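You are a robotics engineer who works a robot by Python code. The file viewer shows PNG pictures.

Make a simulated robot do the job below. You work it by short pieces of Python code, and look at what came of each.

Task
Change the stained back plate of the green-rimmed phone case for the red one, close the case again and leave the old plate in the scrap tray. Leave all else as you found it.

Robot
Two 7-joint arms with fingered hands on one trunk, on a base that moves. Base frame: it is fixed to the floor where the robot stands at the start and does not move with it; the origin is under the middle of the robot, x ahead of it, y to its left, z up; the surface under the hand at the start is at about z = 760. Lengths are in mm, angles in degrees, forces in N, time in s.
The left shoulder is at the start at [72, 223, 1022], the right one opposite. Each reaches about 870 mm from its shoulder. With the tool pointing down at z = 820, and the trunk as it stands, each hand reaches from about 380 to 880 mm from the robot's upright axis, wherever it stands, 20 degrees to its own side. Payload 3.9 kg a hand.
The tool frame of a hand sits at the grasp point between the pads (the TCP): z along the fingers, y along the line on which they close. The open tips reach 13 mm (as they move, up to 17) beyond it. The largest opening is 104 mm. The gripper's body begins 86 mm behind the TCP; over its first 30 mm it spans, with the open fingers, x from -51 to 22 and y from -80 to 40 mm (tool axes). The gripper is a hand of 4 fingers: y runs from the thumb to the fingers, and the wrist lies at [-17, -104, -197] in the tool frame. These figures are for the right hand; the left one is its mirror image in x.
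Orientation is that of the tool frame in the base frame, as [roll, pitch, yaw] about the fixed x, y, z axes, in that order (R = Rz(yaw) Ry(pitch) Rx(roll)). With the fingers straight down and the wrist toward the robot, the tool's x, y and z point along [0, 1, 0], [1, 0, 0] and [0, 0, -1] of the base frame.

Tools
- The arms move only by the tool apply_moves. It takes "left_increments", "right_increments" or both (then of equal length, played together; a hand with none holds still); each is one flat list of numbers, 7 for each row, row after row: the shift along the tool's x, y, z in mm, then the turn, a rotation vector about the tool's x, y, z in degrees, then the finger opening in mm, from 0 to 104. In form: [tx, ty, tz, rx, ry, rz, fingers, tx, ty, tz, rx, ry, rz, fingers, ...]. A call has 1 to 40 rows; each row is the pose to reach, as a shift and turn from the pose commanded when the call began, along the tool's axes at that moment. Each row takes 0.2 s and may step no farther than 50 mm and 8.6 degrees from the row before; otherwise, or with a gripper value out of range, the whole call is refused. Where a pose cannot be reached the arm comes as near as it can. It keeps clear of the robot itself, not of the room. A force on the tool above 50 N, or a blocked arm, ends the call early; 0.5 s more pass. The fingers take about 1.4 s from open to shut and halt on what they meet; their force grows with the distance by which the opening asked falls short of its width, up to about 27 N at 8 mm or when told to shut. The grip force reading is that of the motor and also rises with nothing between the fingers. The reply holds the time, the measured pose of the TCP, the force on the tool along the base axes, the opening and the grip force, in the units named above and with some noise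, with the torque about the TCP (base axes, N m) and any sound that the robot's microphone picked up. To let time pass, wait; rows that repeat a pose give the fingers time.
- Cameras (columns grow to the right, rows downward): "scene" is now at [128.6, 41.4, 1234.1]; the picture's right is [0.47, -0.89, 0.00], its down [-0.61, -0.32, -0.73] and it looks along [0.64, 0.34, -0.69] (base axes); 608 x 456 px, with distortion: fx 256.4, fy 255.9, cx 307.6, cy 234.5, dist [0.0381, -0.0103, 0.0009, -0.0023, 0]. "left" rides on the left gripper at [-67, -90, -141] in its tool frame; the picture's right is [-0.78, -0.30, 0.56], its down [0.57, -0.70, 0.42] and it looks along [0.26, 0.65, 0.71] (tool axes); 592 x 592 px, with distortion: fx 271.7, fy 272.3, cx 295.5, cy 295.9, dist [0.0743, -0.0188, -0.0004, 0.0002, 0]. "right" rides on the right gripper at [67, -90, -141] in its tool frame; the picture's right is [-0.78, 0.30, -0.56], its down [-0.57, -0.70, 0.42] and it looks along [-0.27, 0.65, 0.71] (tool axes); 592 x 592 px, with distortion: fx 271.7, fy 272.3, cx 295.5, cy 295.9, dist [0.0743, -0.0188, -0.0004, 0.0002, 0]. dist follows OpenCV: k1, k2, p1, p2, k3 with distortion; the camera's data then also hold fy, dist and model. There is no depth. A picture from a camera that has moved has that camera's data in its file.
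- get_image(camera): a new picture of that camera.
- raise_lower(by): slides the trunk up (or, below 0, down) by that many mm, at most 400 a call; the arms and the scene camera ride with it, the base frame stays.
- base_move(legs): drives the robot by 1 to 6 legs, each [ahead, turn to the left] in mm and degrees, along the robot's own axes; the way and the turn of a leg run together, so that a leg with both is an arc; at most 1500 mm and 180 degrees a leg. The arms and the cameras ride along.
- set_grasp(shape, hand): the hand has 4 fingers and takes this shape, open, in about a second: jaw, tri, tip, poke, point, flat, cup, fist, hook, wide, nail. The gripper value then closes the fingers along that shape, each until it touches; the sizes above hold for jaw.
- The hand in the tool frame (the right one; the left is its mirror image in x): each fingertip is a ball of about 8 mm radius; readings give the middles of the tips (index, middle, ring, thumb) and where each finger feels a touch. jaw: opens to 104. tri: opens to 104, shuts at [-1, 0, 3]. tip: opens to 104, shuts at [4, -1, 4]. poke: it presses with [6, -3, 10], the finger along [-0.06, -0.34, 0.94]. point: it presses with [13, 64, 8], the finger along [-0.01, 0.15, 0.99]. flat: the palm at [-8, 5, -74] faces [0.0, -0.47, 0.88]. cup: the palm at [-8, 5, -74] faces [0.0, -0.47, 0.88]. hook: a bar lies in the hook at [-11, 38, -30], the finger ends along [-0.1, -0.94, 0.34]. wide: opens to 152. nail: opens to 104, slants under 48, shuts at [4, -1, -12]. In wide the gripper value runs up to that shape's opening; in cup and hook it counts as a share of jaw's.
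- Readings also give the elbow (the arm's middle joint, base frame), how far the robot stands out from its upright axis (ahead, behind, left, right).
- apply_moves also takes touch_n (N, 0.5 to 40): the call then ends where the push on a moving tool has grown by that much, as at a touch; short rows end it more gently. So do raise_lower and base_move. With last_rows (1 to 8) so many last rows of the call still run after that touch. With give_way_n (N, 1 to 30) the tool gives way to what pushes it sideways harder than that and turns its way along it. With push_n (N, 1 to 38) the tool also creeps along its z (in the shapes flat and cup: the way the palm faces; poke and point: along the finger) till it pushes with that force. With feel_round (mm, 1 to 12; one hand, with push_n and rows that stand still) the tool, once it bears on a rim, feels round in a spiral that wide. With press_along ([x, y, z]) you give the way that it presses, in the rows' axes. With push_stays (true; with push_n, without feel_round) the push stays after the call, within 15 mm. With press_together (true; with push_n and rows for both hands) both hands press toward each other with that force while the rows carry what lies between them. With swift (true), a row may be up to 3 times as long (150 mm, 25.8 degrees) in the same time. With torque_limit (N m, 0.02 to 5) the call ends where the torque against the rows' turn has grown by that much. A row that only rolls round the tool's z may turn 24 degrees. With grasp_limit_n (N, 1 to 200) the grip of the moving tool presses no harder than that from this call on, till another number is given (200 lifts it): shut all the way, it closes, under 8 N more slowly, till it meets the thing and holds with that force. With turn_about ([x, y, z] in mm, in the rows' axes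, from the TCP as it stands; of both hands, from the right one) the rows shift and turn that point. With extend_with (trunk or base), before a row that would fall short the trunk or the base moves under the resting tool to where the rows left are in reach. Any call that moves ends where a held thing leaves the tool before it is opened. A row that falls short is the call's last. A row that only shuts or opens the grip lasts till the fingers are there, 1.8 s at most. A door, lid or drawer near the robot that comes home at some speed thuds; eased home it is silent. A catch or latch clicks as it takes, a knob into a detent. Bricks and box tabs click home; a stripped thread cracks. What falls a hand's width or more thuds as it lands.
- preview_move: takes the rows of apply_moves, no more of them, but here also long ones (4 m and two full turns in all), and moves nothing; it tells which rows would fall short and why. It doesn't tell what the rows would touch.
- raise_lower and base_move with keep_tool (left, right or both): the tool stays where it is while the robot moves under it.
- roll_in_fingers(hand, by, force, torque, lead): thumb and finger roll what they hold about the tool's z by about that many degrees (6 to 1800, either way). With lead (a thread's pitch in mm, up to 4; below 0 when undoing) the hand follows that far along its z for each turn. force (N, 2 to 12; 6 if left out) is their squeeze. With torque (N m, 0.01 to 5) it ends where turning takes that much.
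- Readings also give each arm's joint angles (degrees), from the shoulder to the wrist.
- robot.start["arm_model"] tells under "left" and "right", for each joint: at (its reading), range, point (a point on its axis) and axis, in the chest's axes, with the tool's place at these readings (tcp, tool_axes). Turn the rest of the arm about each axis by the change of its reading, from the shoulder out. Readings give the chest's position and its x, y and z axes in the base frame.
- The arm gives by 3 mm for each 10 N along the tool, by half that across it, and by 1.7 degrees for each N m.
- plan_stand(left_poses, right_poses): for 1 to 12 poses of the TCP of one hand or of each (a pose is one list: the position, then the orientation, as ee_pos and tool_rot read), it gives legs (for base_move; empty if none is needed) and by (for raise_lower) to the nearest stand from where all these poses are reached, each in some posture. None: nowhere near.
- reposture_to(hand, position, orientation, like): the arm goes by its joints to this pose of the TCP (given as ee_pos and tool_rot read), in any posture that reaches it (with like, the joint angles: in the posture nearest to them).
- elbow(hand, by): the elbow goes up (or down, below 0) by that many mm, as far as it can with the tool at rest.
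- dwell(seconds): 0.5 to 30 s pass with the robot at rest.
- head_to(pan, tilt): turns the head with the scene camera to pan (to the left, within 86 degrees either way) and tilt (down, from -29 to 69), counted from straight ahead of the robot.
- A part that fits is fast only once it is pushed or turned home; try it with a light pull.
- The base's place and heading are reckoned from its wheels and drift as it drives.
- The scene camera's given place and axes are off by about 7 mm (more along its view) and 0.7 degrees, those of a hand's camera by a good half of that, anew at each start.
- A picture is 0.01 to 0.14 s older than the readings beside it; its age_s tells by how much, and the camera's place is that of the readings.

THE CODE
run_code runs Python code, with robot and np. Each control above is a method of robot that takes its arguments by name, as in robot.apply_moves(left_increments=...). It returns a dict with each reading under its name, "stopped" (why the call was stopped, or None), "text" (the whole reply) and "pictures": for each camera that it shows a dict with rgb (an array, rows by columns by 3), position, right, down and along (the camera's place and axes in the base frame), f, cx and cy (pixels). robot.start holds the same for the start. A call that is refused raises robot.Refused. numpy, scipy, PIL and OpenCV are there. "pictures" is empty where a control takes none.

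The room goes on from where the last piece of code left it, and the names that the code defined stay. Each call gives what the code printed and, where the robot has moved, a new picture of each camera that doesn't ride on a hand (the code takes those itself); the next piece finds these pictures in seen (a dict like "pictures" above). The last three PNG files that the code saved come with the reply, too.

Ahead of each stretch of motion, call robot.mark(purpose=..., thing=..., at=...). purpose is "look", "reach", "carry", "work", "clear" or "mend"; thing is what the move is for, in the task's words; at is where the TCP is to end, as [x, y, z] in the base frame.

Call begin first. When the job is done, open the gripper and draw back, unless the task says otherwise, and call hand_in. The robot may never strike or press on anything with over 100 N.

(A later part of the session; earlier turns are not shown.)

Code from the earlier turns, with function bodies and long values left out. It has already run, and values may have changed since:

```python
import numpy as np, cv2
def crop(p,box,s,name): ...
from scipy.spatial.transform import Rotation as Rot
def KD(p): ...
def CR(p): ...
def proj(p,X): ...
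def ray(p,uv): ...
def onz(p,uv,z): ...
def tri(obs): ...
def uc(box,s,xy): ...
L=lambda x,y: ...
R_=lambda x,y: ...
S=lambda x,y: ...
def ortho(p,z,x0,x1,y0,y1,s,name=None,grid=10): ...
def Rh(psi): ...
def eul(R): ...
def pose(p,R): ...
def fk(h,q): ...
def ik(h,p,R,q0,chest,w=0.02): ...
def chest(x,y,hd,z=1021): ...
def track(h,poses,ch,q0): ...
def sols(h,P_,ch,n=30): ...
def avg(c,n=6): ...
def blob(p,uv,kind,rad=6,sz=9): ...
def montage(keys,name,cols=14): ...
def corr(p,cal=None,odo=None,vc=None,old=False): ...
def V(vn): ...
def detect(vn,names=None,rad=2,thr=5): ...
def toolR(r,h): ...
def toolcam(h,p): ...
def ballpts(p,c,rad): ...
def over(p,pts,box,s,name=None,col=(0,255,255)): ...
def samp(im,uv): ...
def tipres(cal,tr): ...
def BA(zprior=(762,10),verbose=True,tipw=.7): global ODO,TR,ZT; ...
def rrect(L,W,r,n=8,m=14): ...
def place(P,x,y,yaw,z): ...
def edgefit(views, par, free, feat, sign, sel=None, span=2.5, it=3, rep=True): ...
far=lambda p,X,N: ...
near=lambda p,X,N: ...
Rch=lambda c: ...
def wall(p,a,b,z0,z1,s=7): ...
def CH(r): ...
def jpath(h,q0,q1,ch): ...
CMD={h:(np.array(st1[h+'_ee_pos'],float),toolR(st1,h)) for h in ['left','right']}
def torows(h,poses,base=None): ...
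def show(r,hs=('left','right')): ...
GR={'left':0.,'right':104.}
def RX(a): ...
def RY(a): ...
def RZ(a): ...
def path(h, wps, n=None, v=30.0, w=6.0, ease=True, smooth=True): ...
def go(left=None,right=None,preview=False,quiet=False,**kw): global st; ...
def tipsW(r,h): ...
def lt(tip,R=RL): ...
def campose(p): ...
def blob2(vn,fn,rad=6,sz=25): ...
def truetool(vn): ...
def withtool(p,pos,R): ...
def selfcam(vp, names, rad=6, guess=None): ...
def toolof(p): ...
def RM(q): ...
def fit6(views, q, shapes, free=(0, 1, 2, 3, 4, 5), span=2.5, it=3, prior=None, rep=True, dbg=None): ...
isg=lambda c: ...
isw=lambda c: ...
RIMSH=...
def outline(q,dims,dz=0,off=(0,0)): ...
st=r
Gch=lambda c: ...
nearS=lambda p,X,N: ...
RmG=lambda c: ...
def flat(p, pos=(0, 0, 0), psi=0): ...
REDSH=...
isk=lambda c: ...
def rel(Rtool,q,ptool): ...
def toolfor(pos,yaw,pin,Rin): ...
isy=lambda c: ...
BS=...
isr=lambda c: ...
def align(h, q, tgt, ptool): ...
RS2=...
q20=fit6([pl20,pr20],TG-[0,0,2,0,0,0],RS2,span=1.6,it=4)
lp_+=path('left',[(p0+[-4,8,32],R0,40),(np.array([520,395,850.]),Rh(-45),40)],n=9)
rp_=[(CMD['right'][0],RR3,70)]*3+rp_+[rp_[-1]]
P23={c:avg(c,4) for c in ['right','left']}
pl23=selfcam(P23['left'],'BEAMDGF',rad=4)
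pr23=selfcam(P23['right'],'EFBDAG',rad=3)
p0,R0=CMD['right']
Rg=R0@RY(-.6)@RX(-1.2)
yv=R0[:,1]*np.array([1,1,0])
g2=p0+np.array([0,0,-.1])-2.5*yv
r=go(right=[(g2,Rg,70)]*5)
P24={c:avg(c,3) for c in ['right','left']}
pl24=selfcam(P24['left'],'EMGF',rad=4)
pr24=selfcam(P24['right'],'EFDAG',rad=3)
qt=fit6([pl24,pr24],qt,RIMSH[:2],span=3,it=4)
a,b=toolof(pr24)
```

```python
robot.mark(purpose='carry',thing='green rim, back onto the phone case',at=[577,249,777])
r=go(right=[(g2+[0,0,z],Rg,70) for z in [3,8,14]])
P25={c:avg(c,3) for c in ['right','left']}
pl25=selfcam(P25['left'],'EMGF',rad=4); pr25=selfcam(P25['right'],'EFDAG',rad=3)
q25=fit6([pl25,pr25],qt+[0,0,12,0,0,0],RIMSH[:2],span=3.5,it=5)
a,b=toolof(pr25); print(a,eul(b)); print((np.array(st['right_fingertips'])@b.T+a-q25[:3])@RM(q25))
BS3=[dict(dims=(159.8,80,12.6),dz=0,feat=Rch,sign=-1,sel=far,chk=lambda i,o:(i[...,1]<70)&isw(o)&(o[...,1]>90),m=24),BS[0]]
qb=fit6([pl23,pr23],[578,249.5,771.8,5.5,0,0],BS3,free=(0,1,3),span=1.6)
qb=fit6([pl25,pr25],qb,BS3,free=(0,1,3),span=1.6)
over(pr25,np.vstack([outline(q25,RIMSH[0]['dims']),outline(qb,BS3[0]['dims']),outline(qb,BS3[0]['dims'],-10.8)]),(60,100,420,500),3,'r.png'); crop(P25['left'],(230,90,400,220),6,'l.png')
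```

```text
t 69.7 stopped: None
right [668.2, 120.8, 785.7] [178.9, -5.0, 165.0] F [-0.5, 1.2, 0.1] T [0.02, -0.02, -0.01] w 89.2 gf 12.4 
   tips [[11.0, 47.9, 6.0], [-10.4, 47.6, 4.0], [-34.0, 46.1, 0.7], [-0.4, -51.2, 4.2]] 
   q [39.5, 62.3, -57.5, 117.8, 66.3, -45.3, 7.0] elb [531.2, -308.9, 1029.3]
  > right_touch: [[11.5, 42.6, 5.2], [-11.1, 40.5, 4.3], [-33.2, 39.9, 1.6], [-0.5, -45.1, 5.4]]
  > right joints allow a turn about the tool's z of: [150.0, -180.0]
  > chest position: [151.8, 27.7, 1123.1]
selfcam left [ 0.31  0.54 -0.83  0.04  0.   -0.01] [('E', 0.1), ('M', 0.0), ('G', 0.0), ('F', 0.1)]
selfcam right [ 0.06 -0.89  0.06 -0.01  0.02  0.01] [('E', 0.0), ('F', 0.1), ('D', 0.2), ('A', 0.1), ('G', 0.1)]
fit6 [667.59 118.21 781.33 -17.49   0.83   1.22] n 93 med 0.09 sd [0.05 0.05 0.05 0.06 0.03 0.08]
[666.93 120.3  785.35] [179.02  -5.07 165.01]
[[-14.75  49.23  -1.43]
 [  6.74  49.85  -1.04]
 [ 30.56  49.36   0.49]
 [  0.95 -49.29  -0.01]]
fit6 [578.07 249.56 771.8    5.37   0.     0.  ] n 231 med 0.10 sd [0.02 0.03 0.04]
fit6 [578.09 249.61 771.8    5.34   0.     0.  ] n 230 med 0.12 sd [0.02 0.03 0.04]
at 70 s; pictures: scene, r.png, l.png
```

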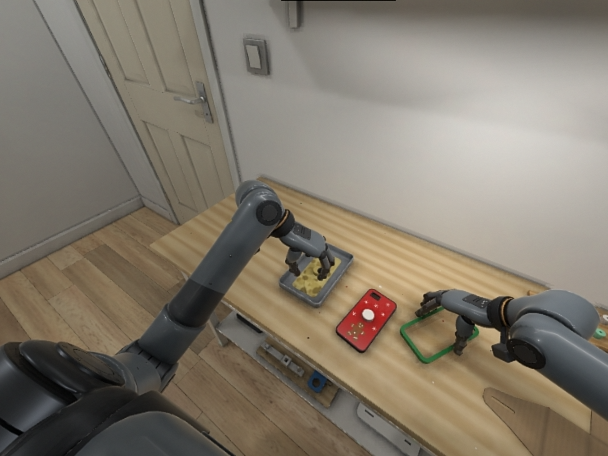

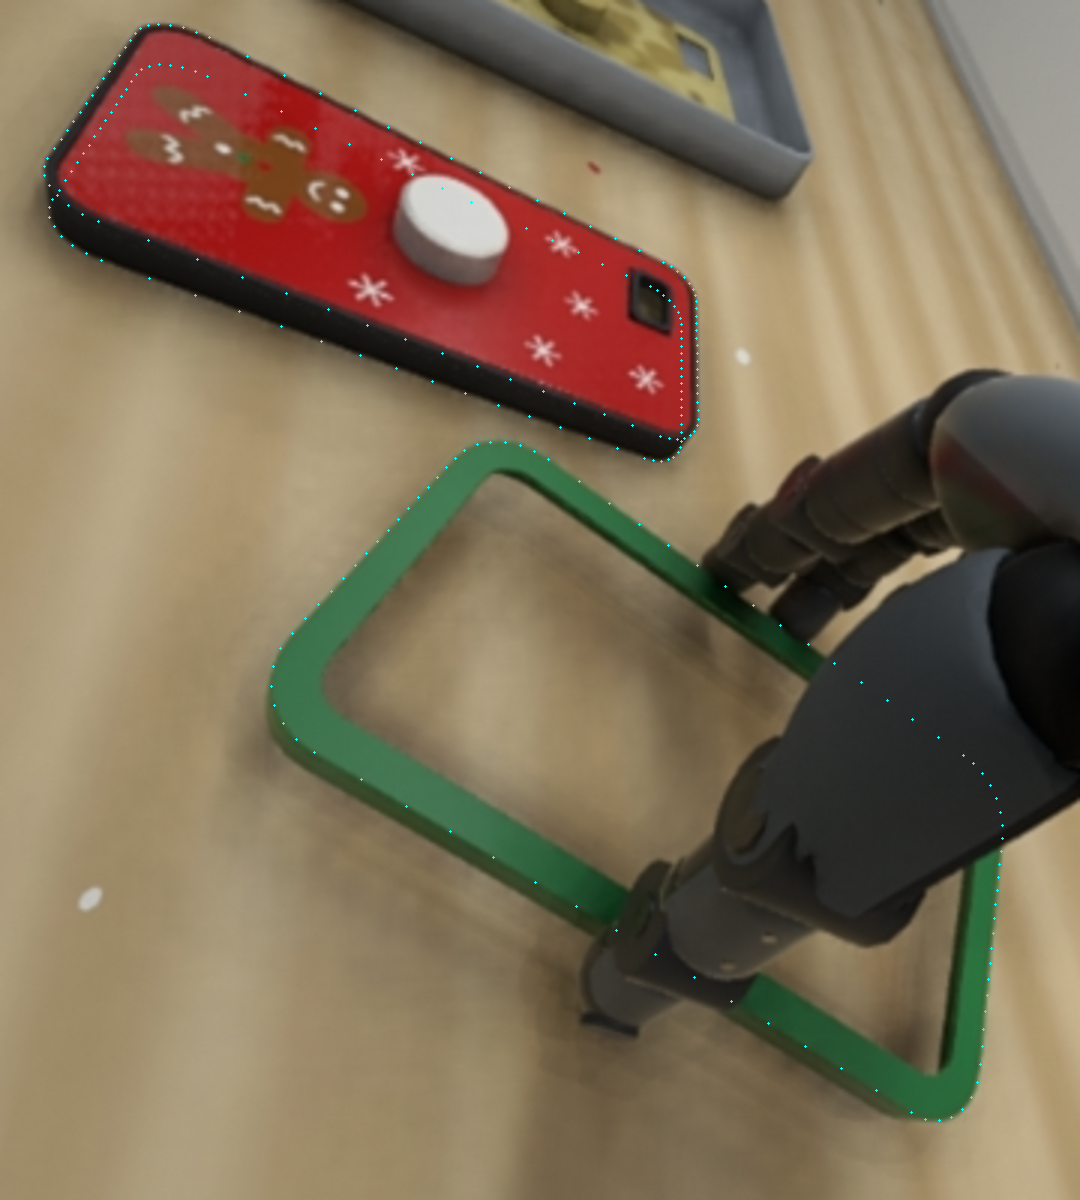

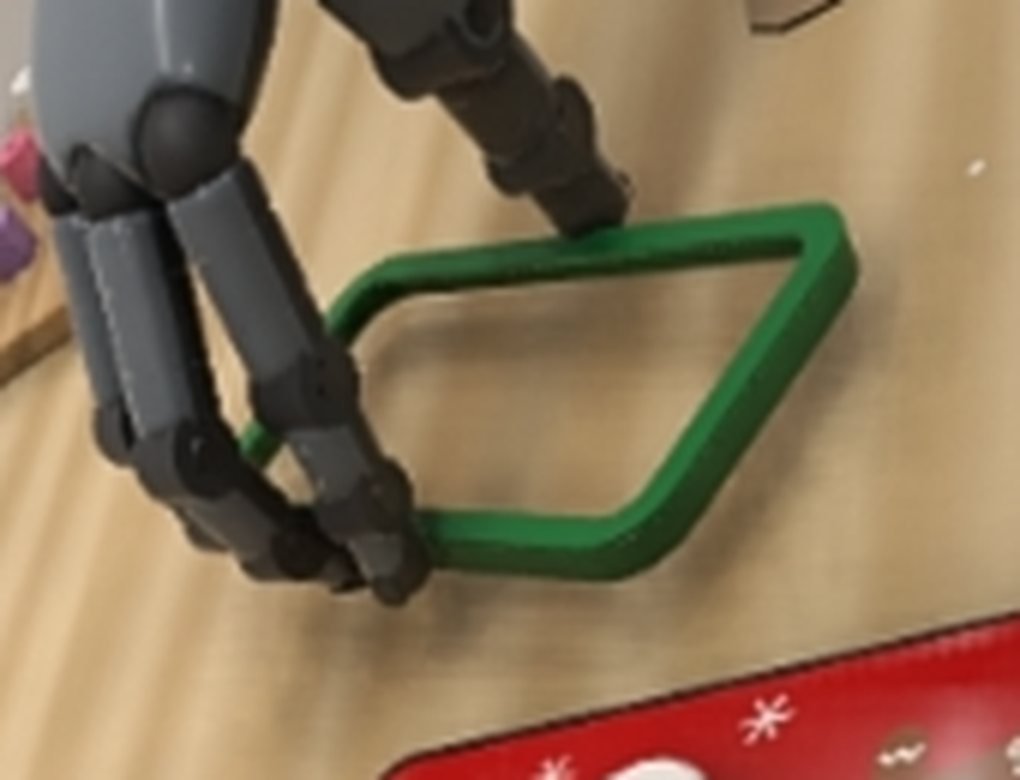

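```python
q25r=fit6([pr25],q25,RIMSH[:2],span=2,it=3); print((np.array(st['right_fingertips'])@b.T+a-q25r[:3])@RM(q25r))
qm=(q25+q25r)/2
TG=np.array([578.1,249.6,786,5.35,0,0])
p,R=align('right',qm,TG,a); print(p,eul(R))
p0,R0=CMD['right']
Rmid=lambda t:R0@Rot.from_rotvec(Rot.from_matrix(R0.T@R).as_rotvec()*t).as_matrix()
rp_=path('right',[(p0+[-12,16,17],Rmid(.2),70),(p+[10,-14,14],Rmid(.95),70),(p+[0,0,7],R,70),(p,R,70)],n=9)
rr=go(right=rp_,preview=True)
if 'every row' in rr['text']:
    r=go(right=rp_)
    P26={c:avg(c,3) for c in ['right','left']}
    pl26=selfcam(P26['left'],'EMGF',rad=4); pr26=selfcam(P26['right'],'FCGLH',rad=4)
    crop(P26['right'],(90,190,420,500),3.5,'r.png'); crop(P26['left'],(240,130,470,310),5,'l.png')
```

```text
fit6 [667.72 118.08 781.54 -17.4    1.1    1.22] n 59 med 0.04 sd [0.06 0.1  0.11 0.09 0.13 0.15]
[[-14.82  49.33  -1.72]
 [  6.66  49.92  -1.22]
 [ 30.47  49.4    0.42]
 [  0.71 -49.21  -0.23]]
[576.69 252.33 790.1 ] [-179.64   -3.78 -172.58]
every row is in reach
right fingertips at the last pose, as now bent (base frame): [[560.0, 298.0, 785.0], [582.0, 300.0, 786.0], [605.0, 302.0, 787.0], [584.0, 202.0, 787.0]]
t 72.1 stopped: stopped in row 9 (right hand): the held thing left the tool; the commanded pose is now the measured one
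right [576.5, 251.3, 797.4] [-179.6, -4.1, -172.4] F [-0.3, 0.3, 0.3] T [0.0, -0.01, -0.01] w 76.8 gf 0.1 
   tips [[11.2, 43.7, 5.4], [-10.9, 44.1, 3.5], [-33.5, 41.5, 1.3], [-0.4, -47.1, 2.7]] 
   q [53.1, 40.9, -65.9, 110.8, 69.4, -54.1, -1.6] elb [570.9, -195.3, 1008.7]
  > right joints allow a turn about the tool's z of: [110.0, -170.0]
  > chest position: [150.7, 28.2, 1122.0]
  > stopped in row 9 (right hand): the held thing left the tool; the commanded pose is now the measured one
selfcam left [ 0.27  0.47 -0.66  0.05  0.   -0.03] [('E', 0.1), ('M', 0.1), ('G', 0.0), ('F', 0.1)]
selfcam right [ 0.5  -0.71 -0.14 -0.01  0.01 -0.05] [('F', 0.0), ('C', 0.1), ('G', 0.1)]
at 72 s; pictures: scene, r.png, l.png
```

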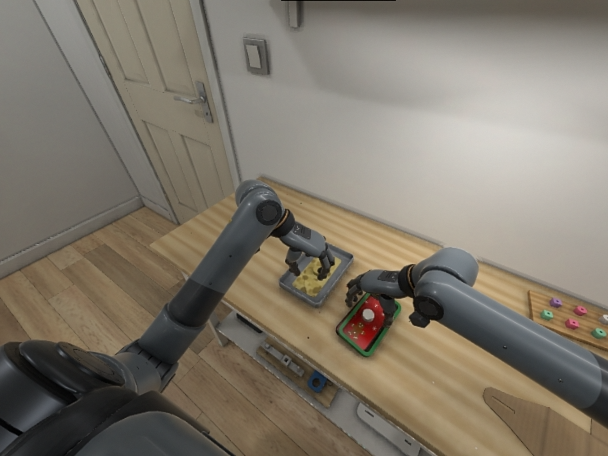

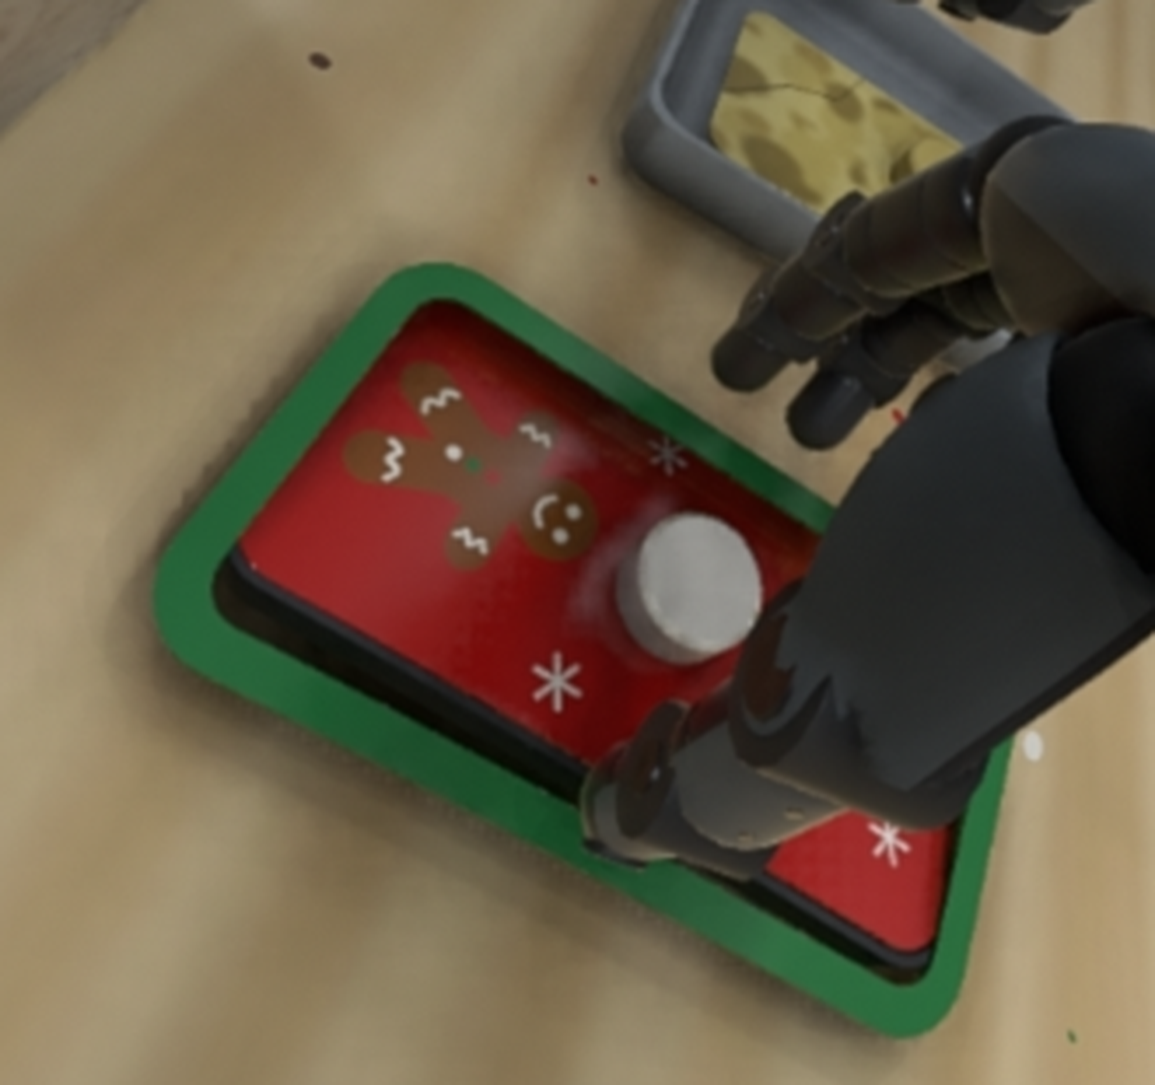

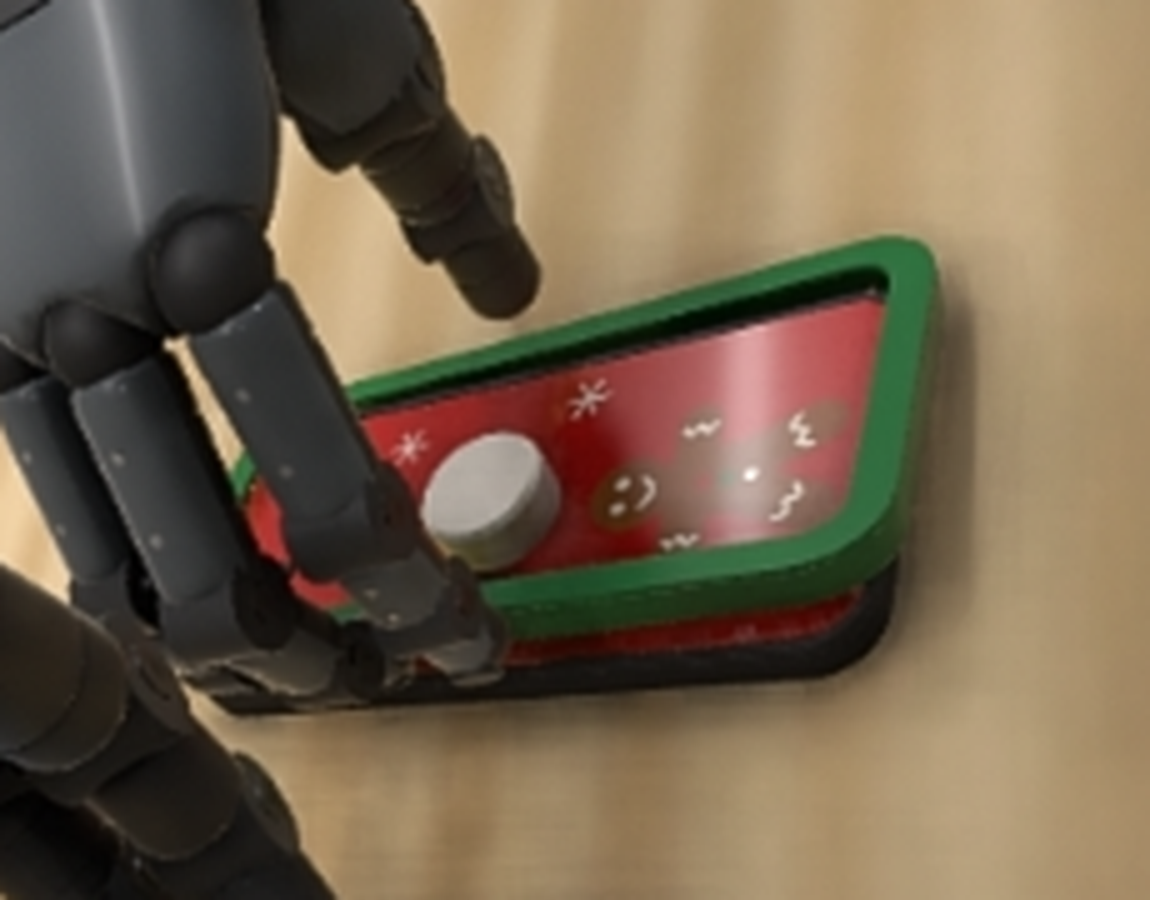

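```python
P26={c:avg(c,4) for c in ['right','left']}
pl26=selfcam(P26['left'],'EMGF',rad=4); pr26=selfcam(P26['right'],'FCGD',rad=4)
notg=lambda o:~isg(o)&(o[...,0]>50)
RIMS2=[dict(dims=(166.43,86.4,16.0),feat=Rch,sign=-1,sel=far,chk=lambda i,o:isg(i)&isw(o),m=20),
       dict(dims=(150.85,71.23,8.66),feat=Rch,sign=1,sel=near,chk=lambda i,o:isg(o)&(i[...,0]>70)&~isg(i),m=20)]
q26=np.array([578,238.5,777.5,6,0,7.])
for sp in [4,3,2]: q26=fit6([pl26,pr26],q26,RIMS2,span=sp,it=3)
KN=[REDSH[1],REDSH[2]]
qk=fit6([pl26,pr26],[578,249.5,771.7,5.5,0,0],KN,free=(0,1,2),span=3)
pts=np.vstack([outline(q26,RIMS2[0]['dims']),outline(q26,RIMS2[1]['dims']),outline(qb,BS3[0]['dims']),outline(qb,BS3[0]['dims'],-10.8)])
over(pr26,pts,(90,190,420,500),3.5,'r.png'); over(pl26,pts,(240,130,470,310),5,'l.png')
print('rim in base frame',RM(qb).T@(q26[:3]-qb[:3]),q26[3]-qb[3]); a,b=toolof(pr26); print(a,eul(b))
```

```text
selfcam left [ 0.28  0.47 -0.67  0.05  0.   -0.03] [('E', 0.1), ('M', 0.1), ('G', 0.0), ('F', 0.1)]
selfcam right [ 0.6  -0.84 -0.08  0.    0.02 -0.05] [('F', 0.1), ('C', 0.3), ('G', 0.1), ('D', 0.9)]
fit6 [578.85 239.56 777.47   6.9   -0.18   8.55] n 86 med 0.05 sd [0.04 0.06 0.07 0.06 0.05 0.16]
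fit6 [578.83 239.55 777.5    6.89  -0.18   8.51] n 90 med 0.05 sd [0.04 0.06 0.07 0.06 0.05 0.16]
fit6 [578.81 239.54 777.54   6.88  -0.16   8.45] n 93 med 0.07 sd [0.04 0.06 0.07 0.06 0.05 0.16]
fit6 [577.86 249.46 772.27   5.5    0.     0.  ] n 29 med 0.22 sd [0.15 0.1  0.15]
rim in base frame [ -0.23 -10.09   5.74] 1.5389114813643827
[575.91 251.08 796.88] [-179.52   -4.05 -172.42]
at 72 s; pictures: r.png, l.png
```

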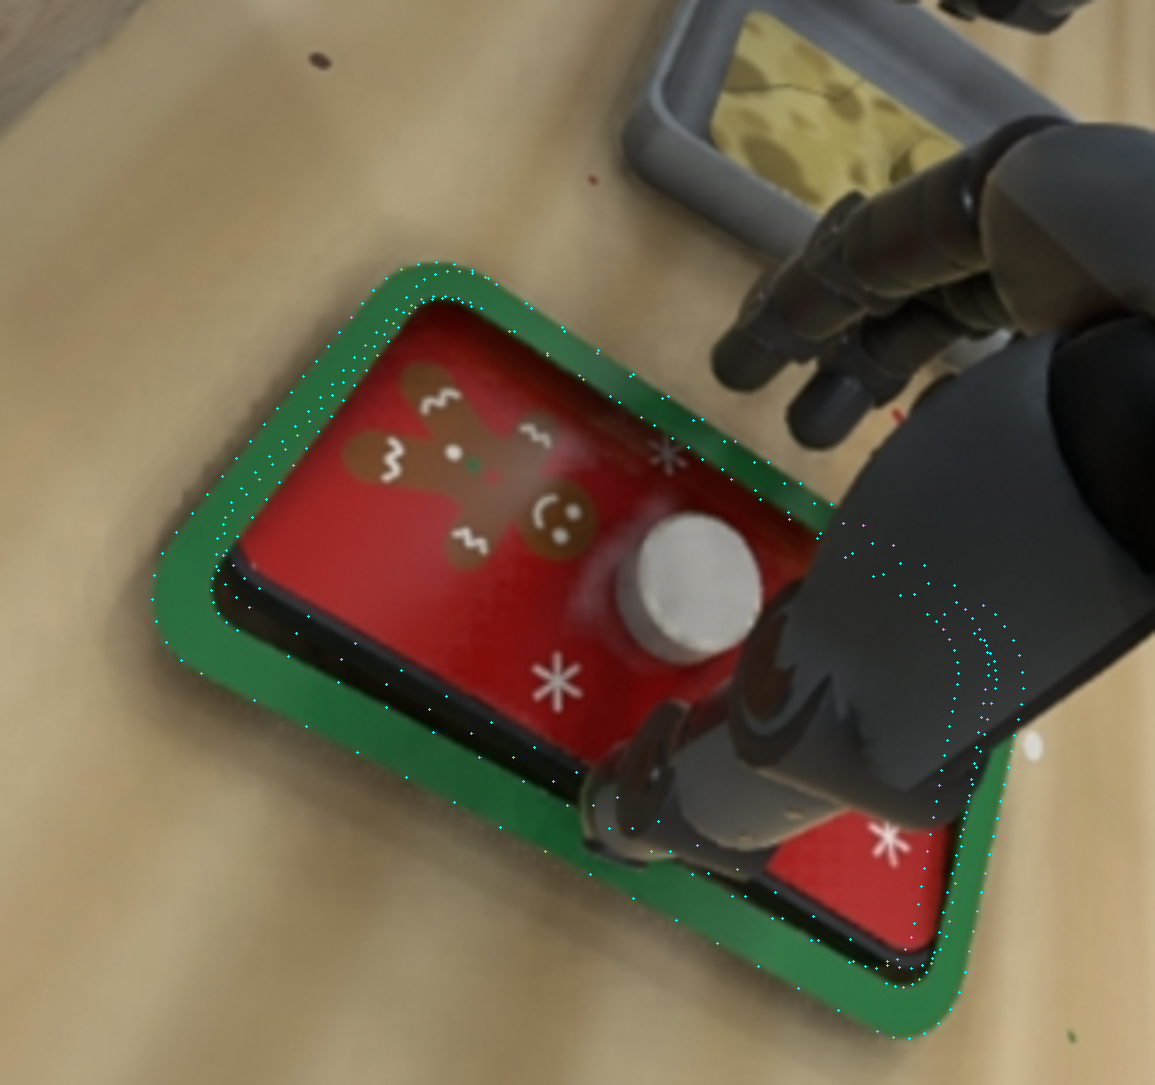

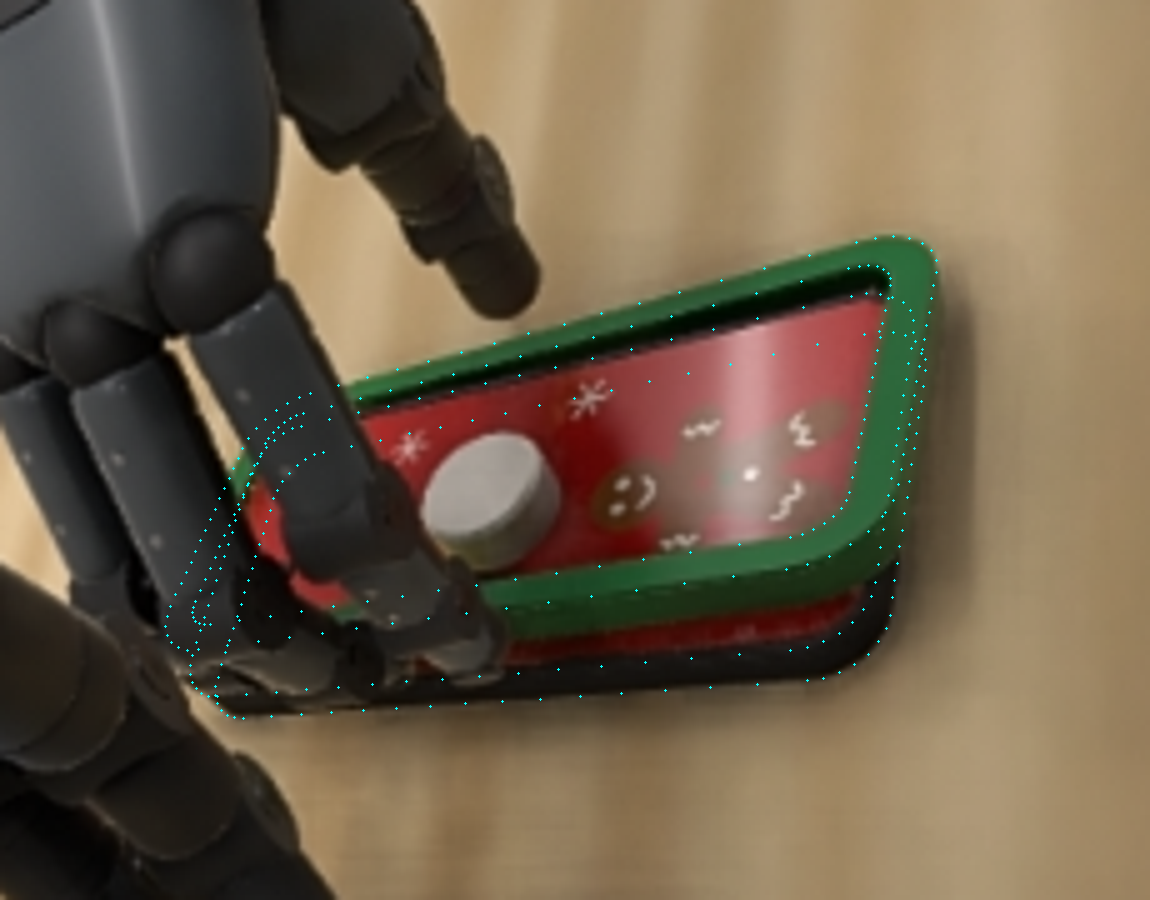

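```python
CMD['right']=(a,b); GR['right']=77
TC=np.array([[11,48,5.7],[-10.5,48,4.0],[-34,47,.4],[0,-50,3.8]])
Rg=Rh(90+q26[3])@RX(-8.2)@RY(5)
c=q26[:3]+RM(q26)@np.array([-2,0,0])
tw=TC@Rg.T; g3=c-(tw[3]+tw[1])/2*np.array([1,1,0])-np.array([0,0,c[2]]); g3[2]=769.7-tw[3,2]
g3=g3+RM(q26)[:,0]*(-2-((g3+tw[3]-q26[:3])@RM(q26))[0])
print(g3,'\n',g3+tw,'\n',(g3+tw-q26[:3])@RM(q26))
robot.mark(purpose='mend',thing='green rim, lying askew on the case',at=[float(v) for v in g3])
rp_=path('right',[(g3+[0,0,14],Rg,97),(g3+[0,0,2.5],Rg,95)],n=6)
r=go(right=rp_)
P27={c:avg(c,3) for c in ['right','left']}
pl27=selfcam(P27['left'],'EMGF',rad=4); pr27=selfcam(P27['right'],'FCG',rad=4)
q27=fit6([pl27,pr27],q26,RIMS2,span=2,it=3)
a,b=toolof(pr27); print(a,eul(b)); tw=np.array(st['right_fingertips'])@b.T+a; print(tw,'\n',(tw-q27[:3])@RM(q27))
crop(P27['right'],(90,190,420,500),3.5,'r.png'); crop(P27['left'],(240,130,470,310),5,'l.png')
```

```text
[577.13 239.71 780.59] 
 [[559.98 286.18 782.77]
 [581.39 288.79 782.59]
 [605.09 290.43 783.97]
 [582.66 191.08 769.71]] 
 [[-13.09  48.8   -1.92]
 [  8.48  48.79  -2.16]
 [ 32.21  47.79  -0.69]
 [ -2.   -49.2   -0.59]]
t 74.0 stopped: None
right [576.9, 239.5, 782.2] [172.2, -5.0, -172.4] F [-0.3, 0.5, 0.3] T [0.04, 0.01, -0.04] w 90.7 gf 0.0 
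   tips [[12.2, 55.2, 4.2], [-10.7, 55.2, 3.3], [-34.2, 54.5, 1.6], [0.1, -56.9, 1.8]] 
   q [45.9, 45.1, -63.7, 113.0, 70.9, -45.0, -7.9] elb [552.0, -229.1, 992.7]
  > right joints allow a turn about the tool's z of: [120.0, -170.0]
  > chest position: [150.8, 28.2, 1122.0]
selfcam left [ 0.45  0.41 -0.8   0.04  0.   -0.01] [('E', 0.1), ('M', 0.0), ('G', 0.1), ('F', 0.1)]
selfcam right [ 0.15 -0.44  0.11 -0.03 -0.06  0.05] [('F', 0.1), ('C', 0.2), ('G', 0.1)]
fit6 [578.85 239.87 777.35   6.8   -0.17   8.34] n 96 med 0.08 sd [0.04 0.07 0.06 0.08 0.05 0.15]
[576.85 238.64 782.08] [ 172.12   -5.03 -172.23]
[[557.63 291.79 786.54]
 [580.33 294.76 785.42]
 [603.79 297.03 784.94]
 [583.5  182.92 772.55]] 
 [[-14.89  54.83   1.31]
 [  8.    54.92   0.09]
 [ 31.56  54.32  -0.38]
 [ -2.14 -57.2    3.54]]
at 74 s; pictures: scene, r.png, l.png
```

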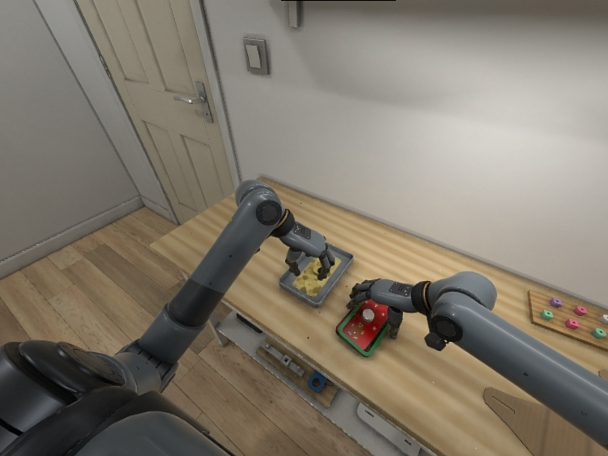

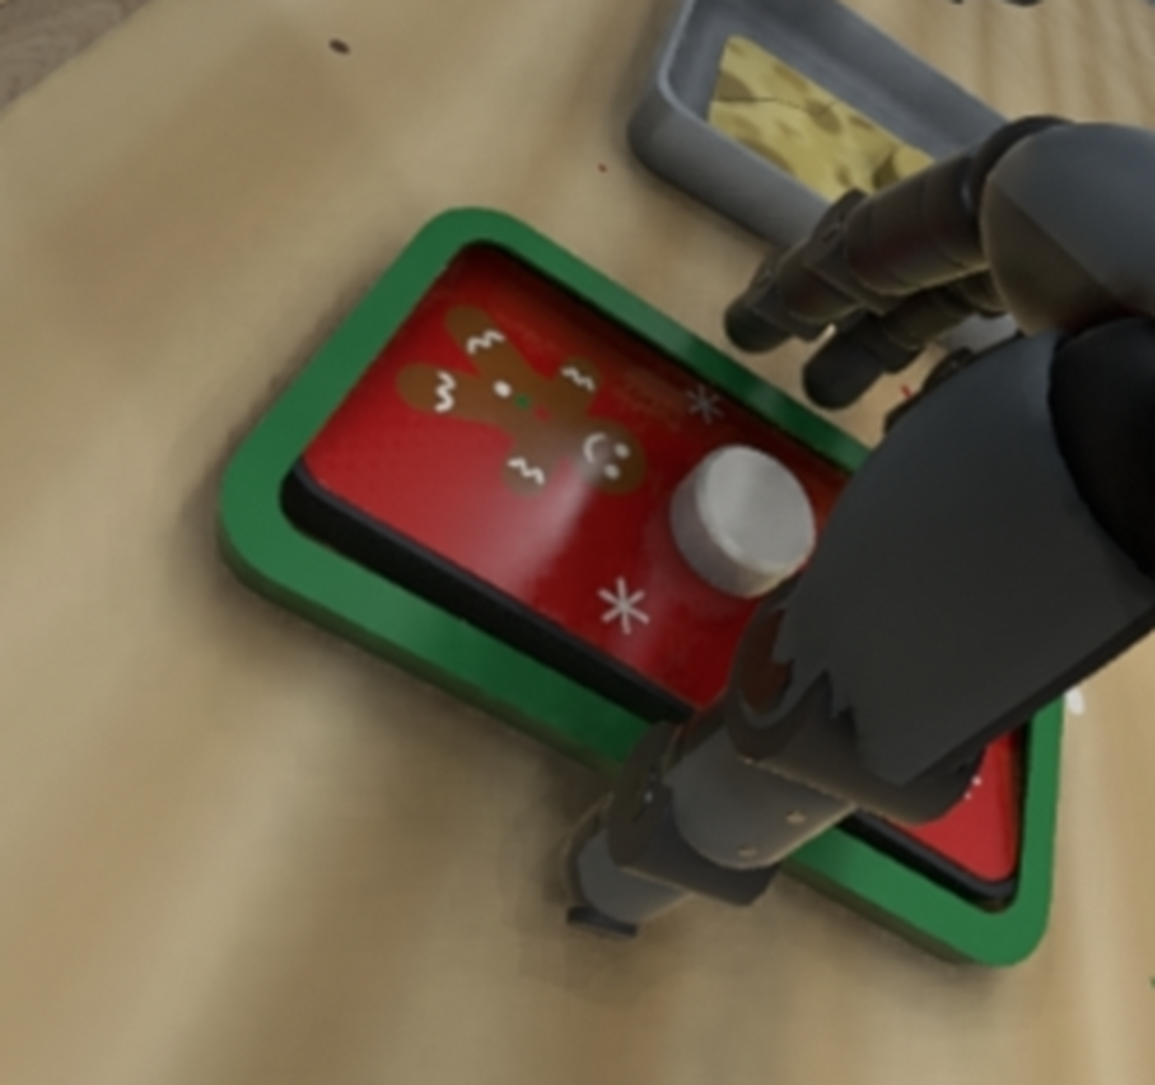

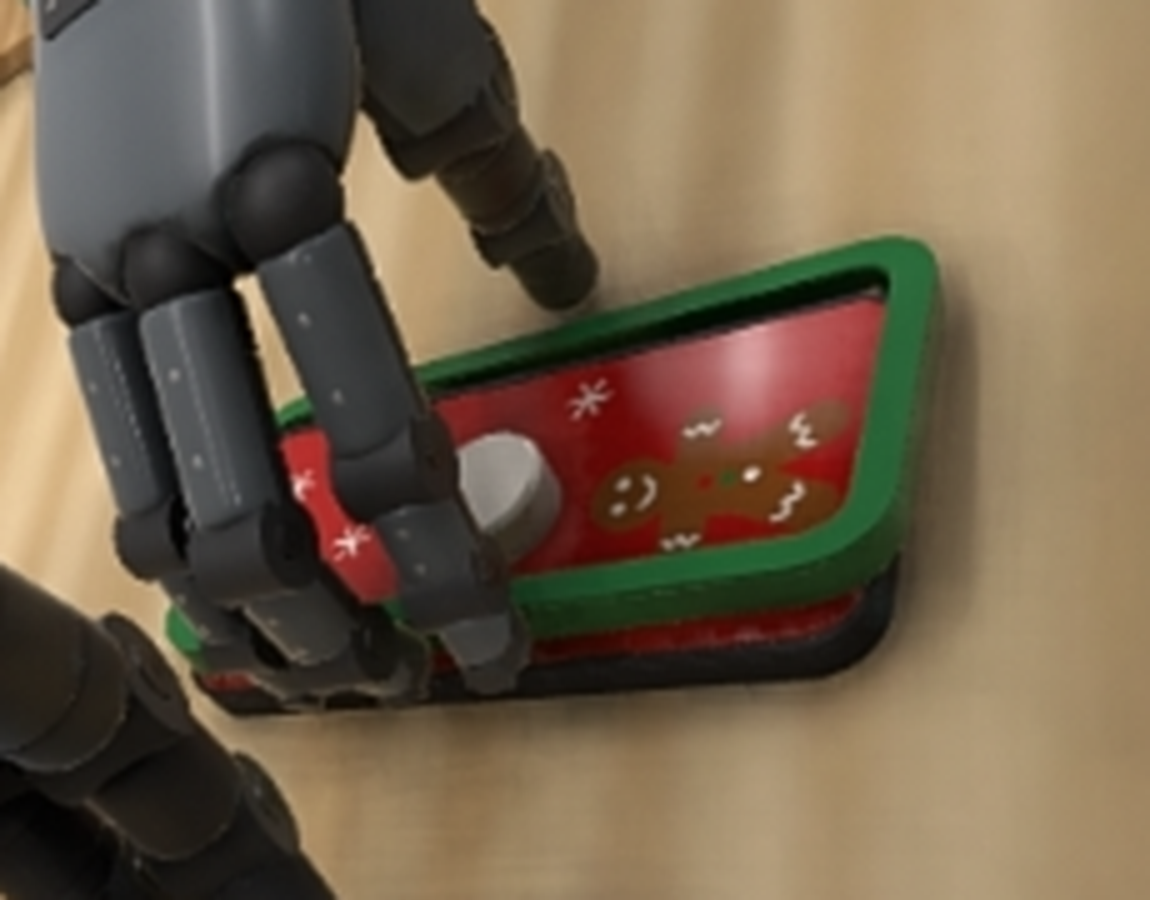

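```python
CMD['right']=(a,Rg)
Rg=Rg@RX(-.3); g3=a+RM(q27)[:,1]*1.2+np.array([0,0,-2.1])
r=go(right=[(g3,Rg,70)]*4,grasp_limit_n=9)
P28={c:avg(c,3) for c in ['right','left']}
pl28=selfcam(P28['left'],'EMGF',rad=4); pr28=selfcam(P28['right'],'FCG',rad=4)
q28=fit6([pl28,pr28],q27,RIMS2,span=3,it=4)
a,b=toolof(pr28); print(a,eul(b)); tw=np.array(st['right_fingertips'])@b.T+a; print(tw,'\n',(tw-q28[:3])@RM(q28))
qk=fit6([pl28,pr28],qk,KN,free=(0,1),span=3)
crop(P28['right'],(90,190,420,500),3.5,'r.png'); crop(P28['left'],(240,130,470,310),5,'l.png')
```

```text
t 75.1 stopped: None
right [577.8, 239.9, 781.1] [171.5, -4.9, -172.3] F [-0.2, -0.4, 0.8] T [-0.02, 0.0, -0.05] w 85.4 gf 9.2 
   tips [[11.6, 49.5, 4.5], [-10.9, 49.5, 3.4], [-34.3, 49.0, -0.3], [-0.7, -48.1, 3.0]] 
   q [45.6, 45.0, -63.6, 112.7, 71.0, -44.3, -8.5] elb [551.2, -226.8, 989.7]
  > left_mean force: [-0.14, -0.01, -0.07]
  > right_mean force: [0.2, -0.39, 0.55]
  > right_touch: [[11.5, 44.3, 4.8], [-11.5, 43.4, 3.6], [-34.9, 42.8, 1.1], [0.3, -43.2, 5.3]]
  > right joints allow a turn about the tool's z of: [120.0, -170.0]
  > chest position: [150.7, 28.1, 1122.0]
selfcam left [ 0.39  0.51 -0.75  0.04 -0.   -0.03] [('E', 0.1), ('M', 0.0), ('G', 0.1), ('F', 0.1)]
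selfcam right [ 0.46 -0.46  0.34 -0.   -0.02 -0.01] [('F', 0.0), ('C', 0.0), ('G', 0.1)]
fit6 [578.53 241.2  778.13   5.78  -0.03   8.83] n 89 med 0.15 sd [0.05 0.1  0.05 0.09 0.05 0.12]
[577.29 240.21 781.1 ] [ 171.51   -4.92 -172.25]
[[559.39 287.86 784.94]
 [581.72 290.73 784.09]
 [605.26 292.88 785.66]
 [583.48 193.49 771.01]] 
 [[-14.35  48.82  -0.68]
 [  8.16  49.3   -1.62]
 [ 31.8   49.31  -0.05]
 [  0.11 -48.49   0.32]]
fit6 [577.75 250.24 772.27   5.5    0.     0.  ] n 13 med 0.06 sd [0.1 0.1]
at 75 s; pictures: scene, r.png, l.png
```

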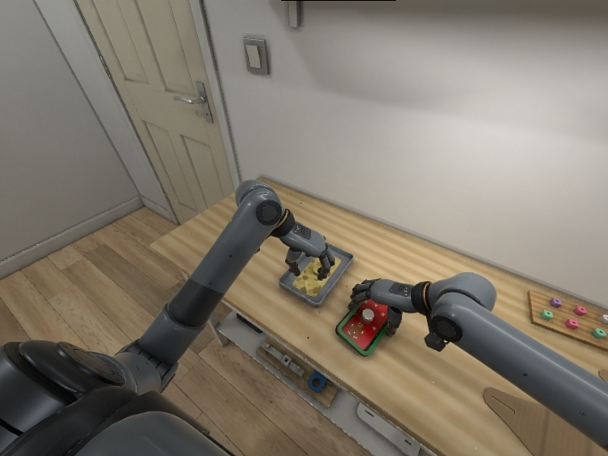

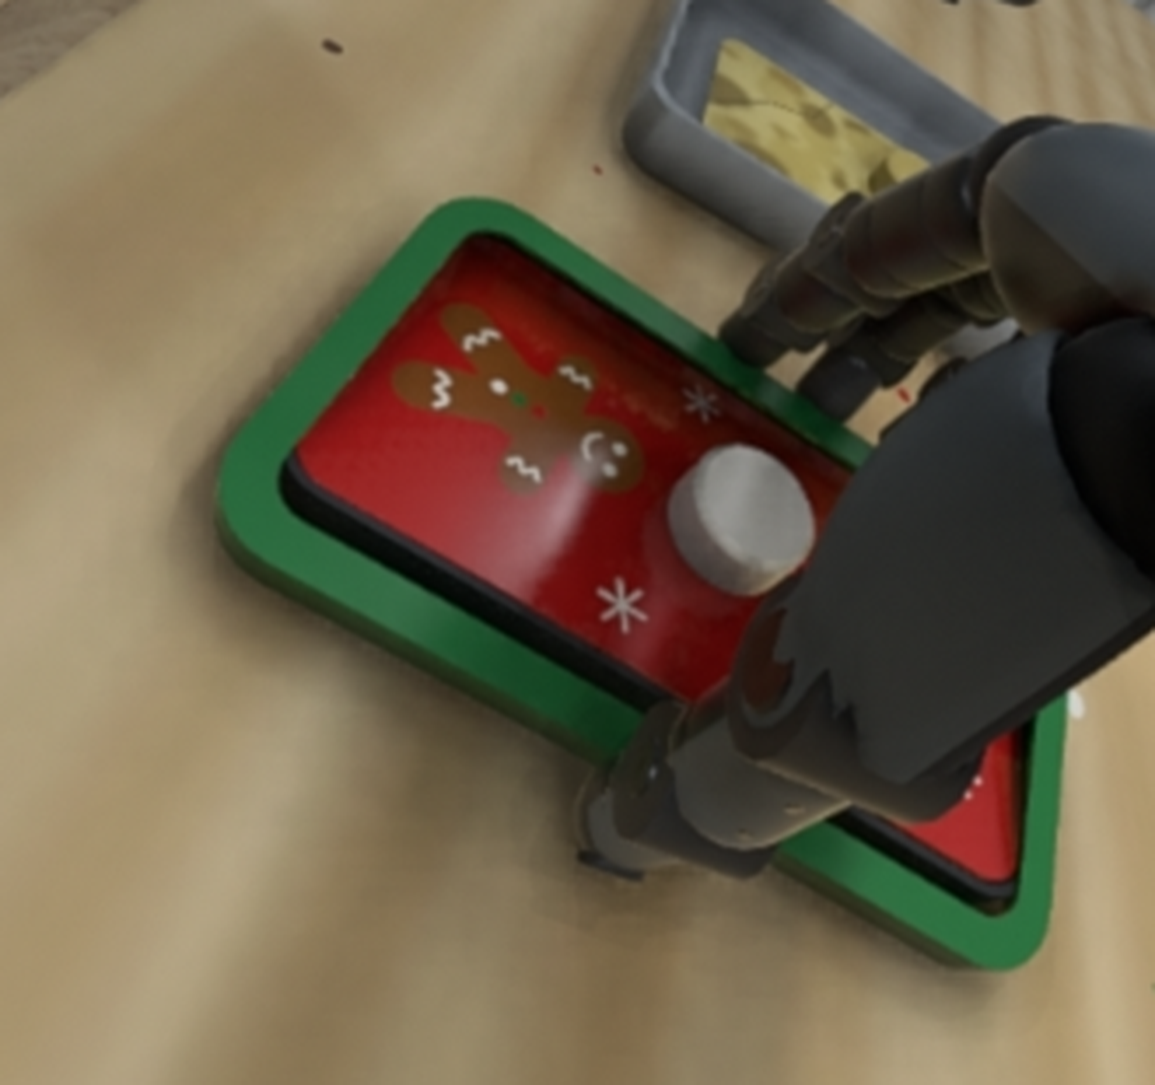

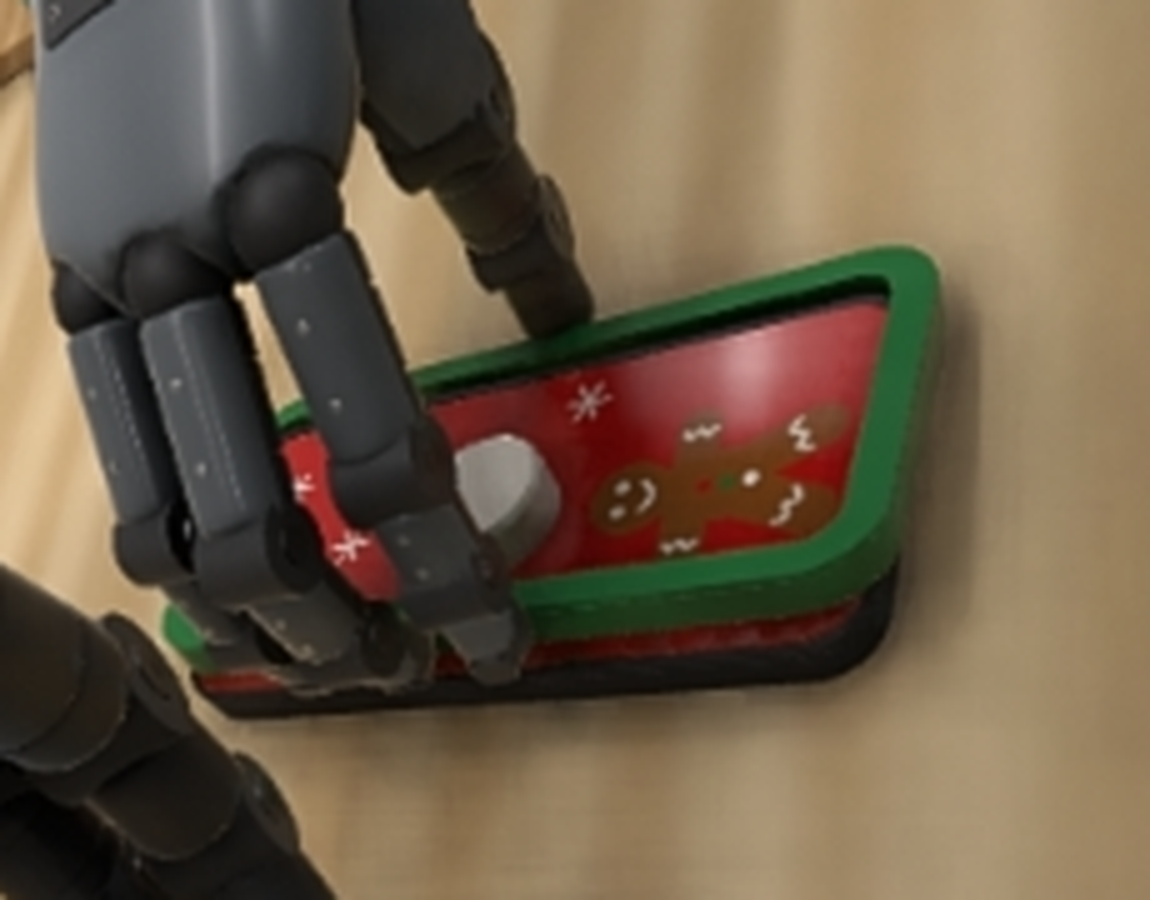

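```python
CMD['right']=(a,Rg)
Rg2=Rg@RX(-.2); g3=a+np.array([0,0,-2.4])
r=go(right=[(a,Rg,91),(g3,Rg2,91),(g3,Rg2,70),(g3,Rg2,70),(g3,Rg2,70)])
Rg=Rg2
P28={c:avg(c,3) for c in ['right','left']}
pl28=selfcam(P28['left'],'EMGF',rad=4); pr28=selfcam(P28['right'],'FCG',rad=4)
q28=fit6([pl28,pr28],q28,RIMS2,span=3,it=4)
a,b=toolof(pr28); print(a,eul(b)); tw=np.array(st['right_fingertips'])@b.T+a; print(tw,'\n',(tw-q28[:3])@RM(q28))
BS4=[dict(BS[0],chk=lambda i,o:(i.max(-1)<60)&isw(o))]
qb4=fit6([pl28],qb,BS4,free=(0,1,3),span=2.5)
qk=fit6([pl28,pr28],qk,KN,free=(0,1),span=3)
over(pl28,outline(qb4,BS3[0]['dims'],-10.8),(240,130,470,310),5,'l.png'); crop(P28['right'],(90,190,420,500),3.5,'r.png')
```

```text
t 77.2 stopped: None
right [577.2, 240.4, 779.2] [171.8, -4.8, -172.4] F [0.1, -1.2, 2.7] T [-0.14, -0.02, 0.0] w 85.5 gf 8.6 
   tips [[10.5, 48.1, 4.9], [-10.7, 48.2, 4.4], [-33.8, 48.8, 1.3], [-0.8, -50.5, 2.8]] 
   q [45.6, 44.8, -63.8, 112.5, 70.7, -44.4, -8.5] elb [552.9, -227.3, 991.7]
  > left_mean force: [-0.16, 0.31, 0.03]
  > right_mean force: [-0.08, -0.69, 2.24]
  > right_touch: [[11.7, 42.5, 3.9], [-11.2, 41.5, 4.2], [-34.2, 41.3, 0.1], [-1.6, -48.6, 5.1]]
  > right joints allow a turn about the tool's z of: [120.0, -170.0]
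  > chest position: [150.5, 28.0, 1122.0]
selfcam left [ 0.43  0.55 -0.66  0.04  0.   -0.03] [('E', 0.1), ('M', 0.1), ('G', 0.0), ('F', 0.1)]
selfcam right [-0.13  0.49 -0.58  0.    0.02 -0.  ] [('F', 0.0), ('C', 0.1), ('G', 0.1)]
fit6 [578.73 239.45 778.22   6.12  -0.28   7.18] n 89 med 0.11 sd [0.04 0.08 0.05 0.08 0.05 0.12]
[577.09 239.95 778.9 ] [ 171.69   -4.84 -172.3 ]
[[560.43 286.44 781.88]
 [581.4  289.3  780.6 ]
 [604.45 292.57 781.79]
 [583.68 190.82 768.8 ]] 
 [[-13.17  48.76  -2.39]
 [  7.98  49.19  -3.84]
 [ 31.26  50.11  -2.86]
 [ -0.3  -49.67  -3.23]]
fit6 [577.92 250.1  771.8    5.48   0.     0.  ] n 30 med 0.09 sd [0.1  0.06 0.07]
fit6 [577.68 250.13 772.27   5.5    0.     0.  ] n 12 med 0.18 sd [0.17 0.13]
at 77 s; pictures: scene, l.png, r.png
```

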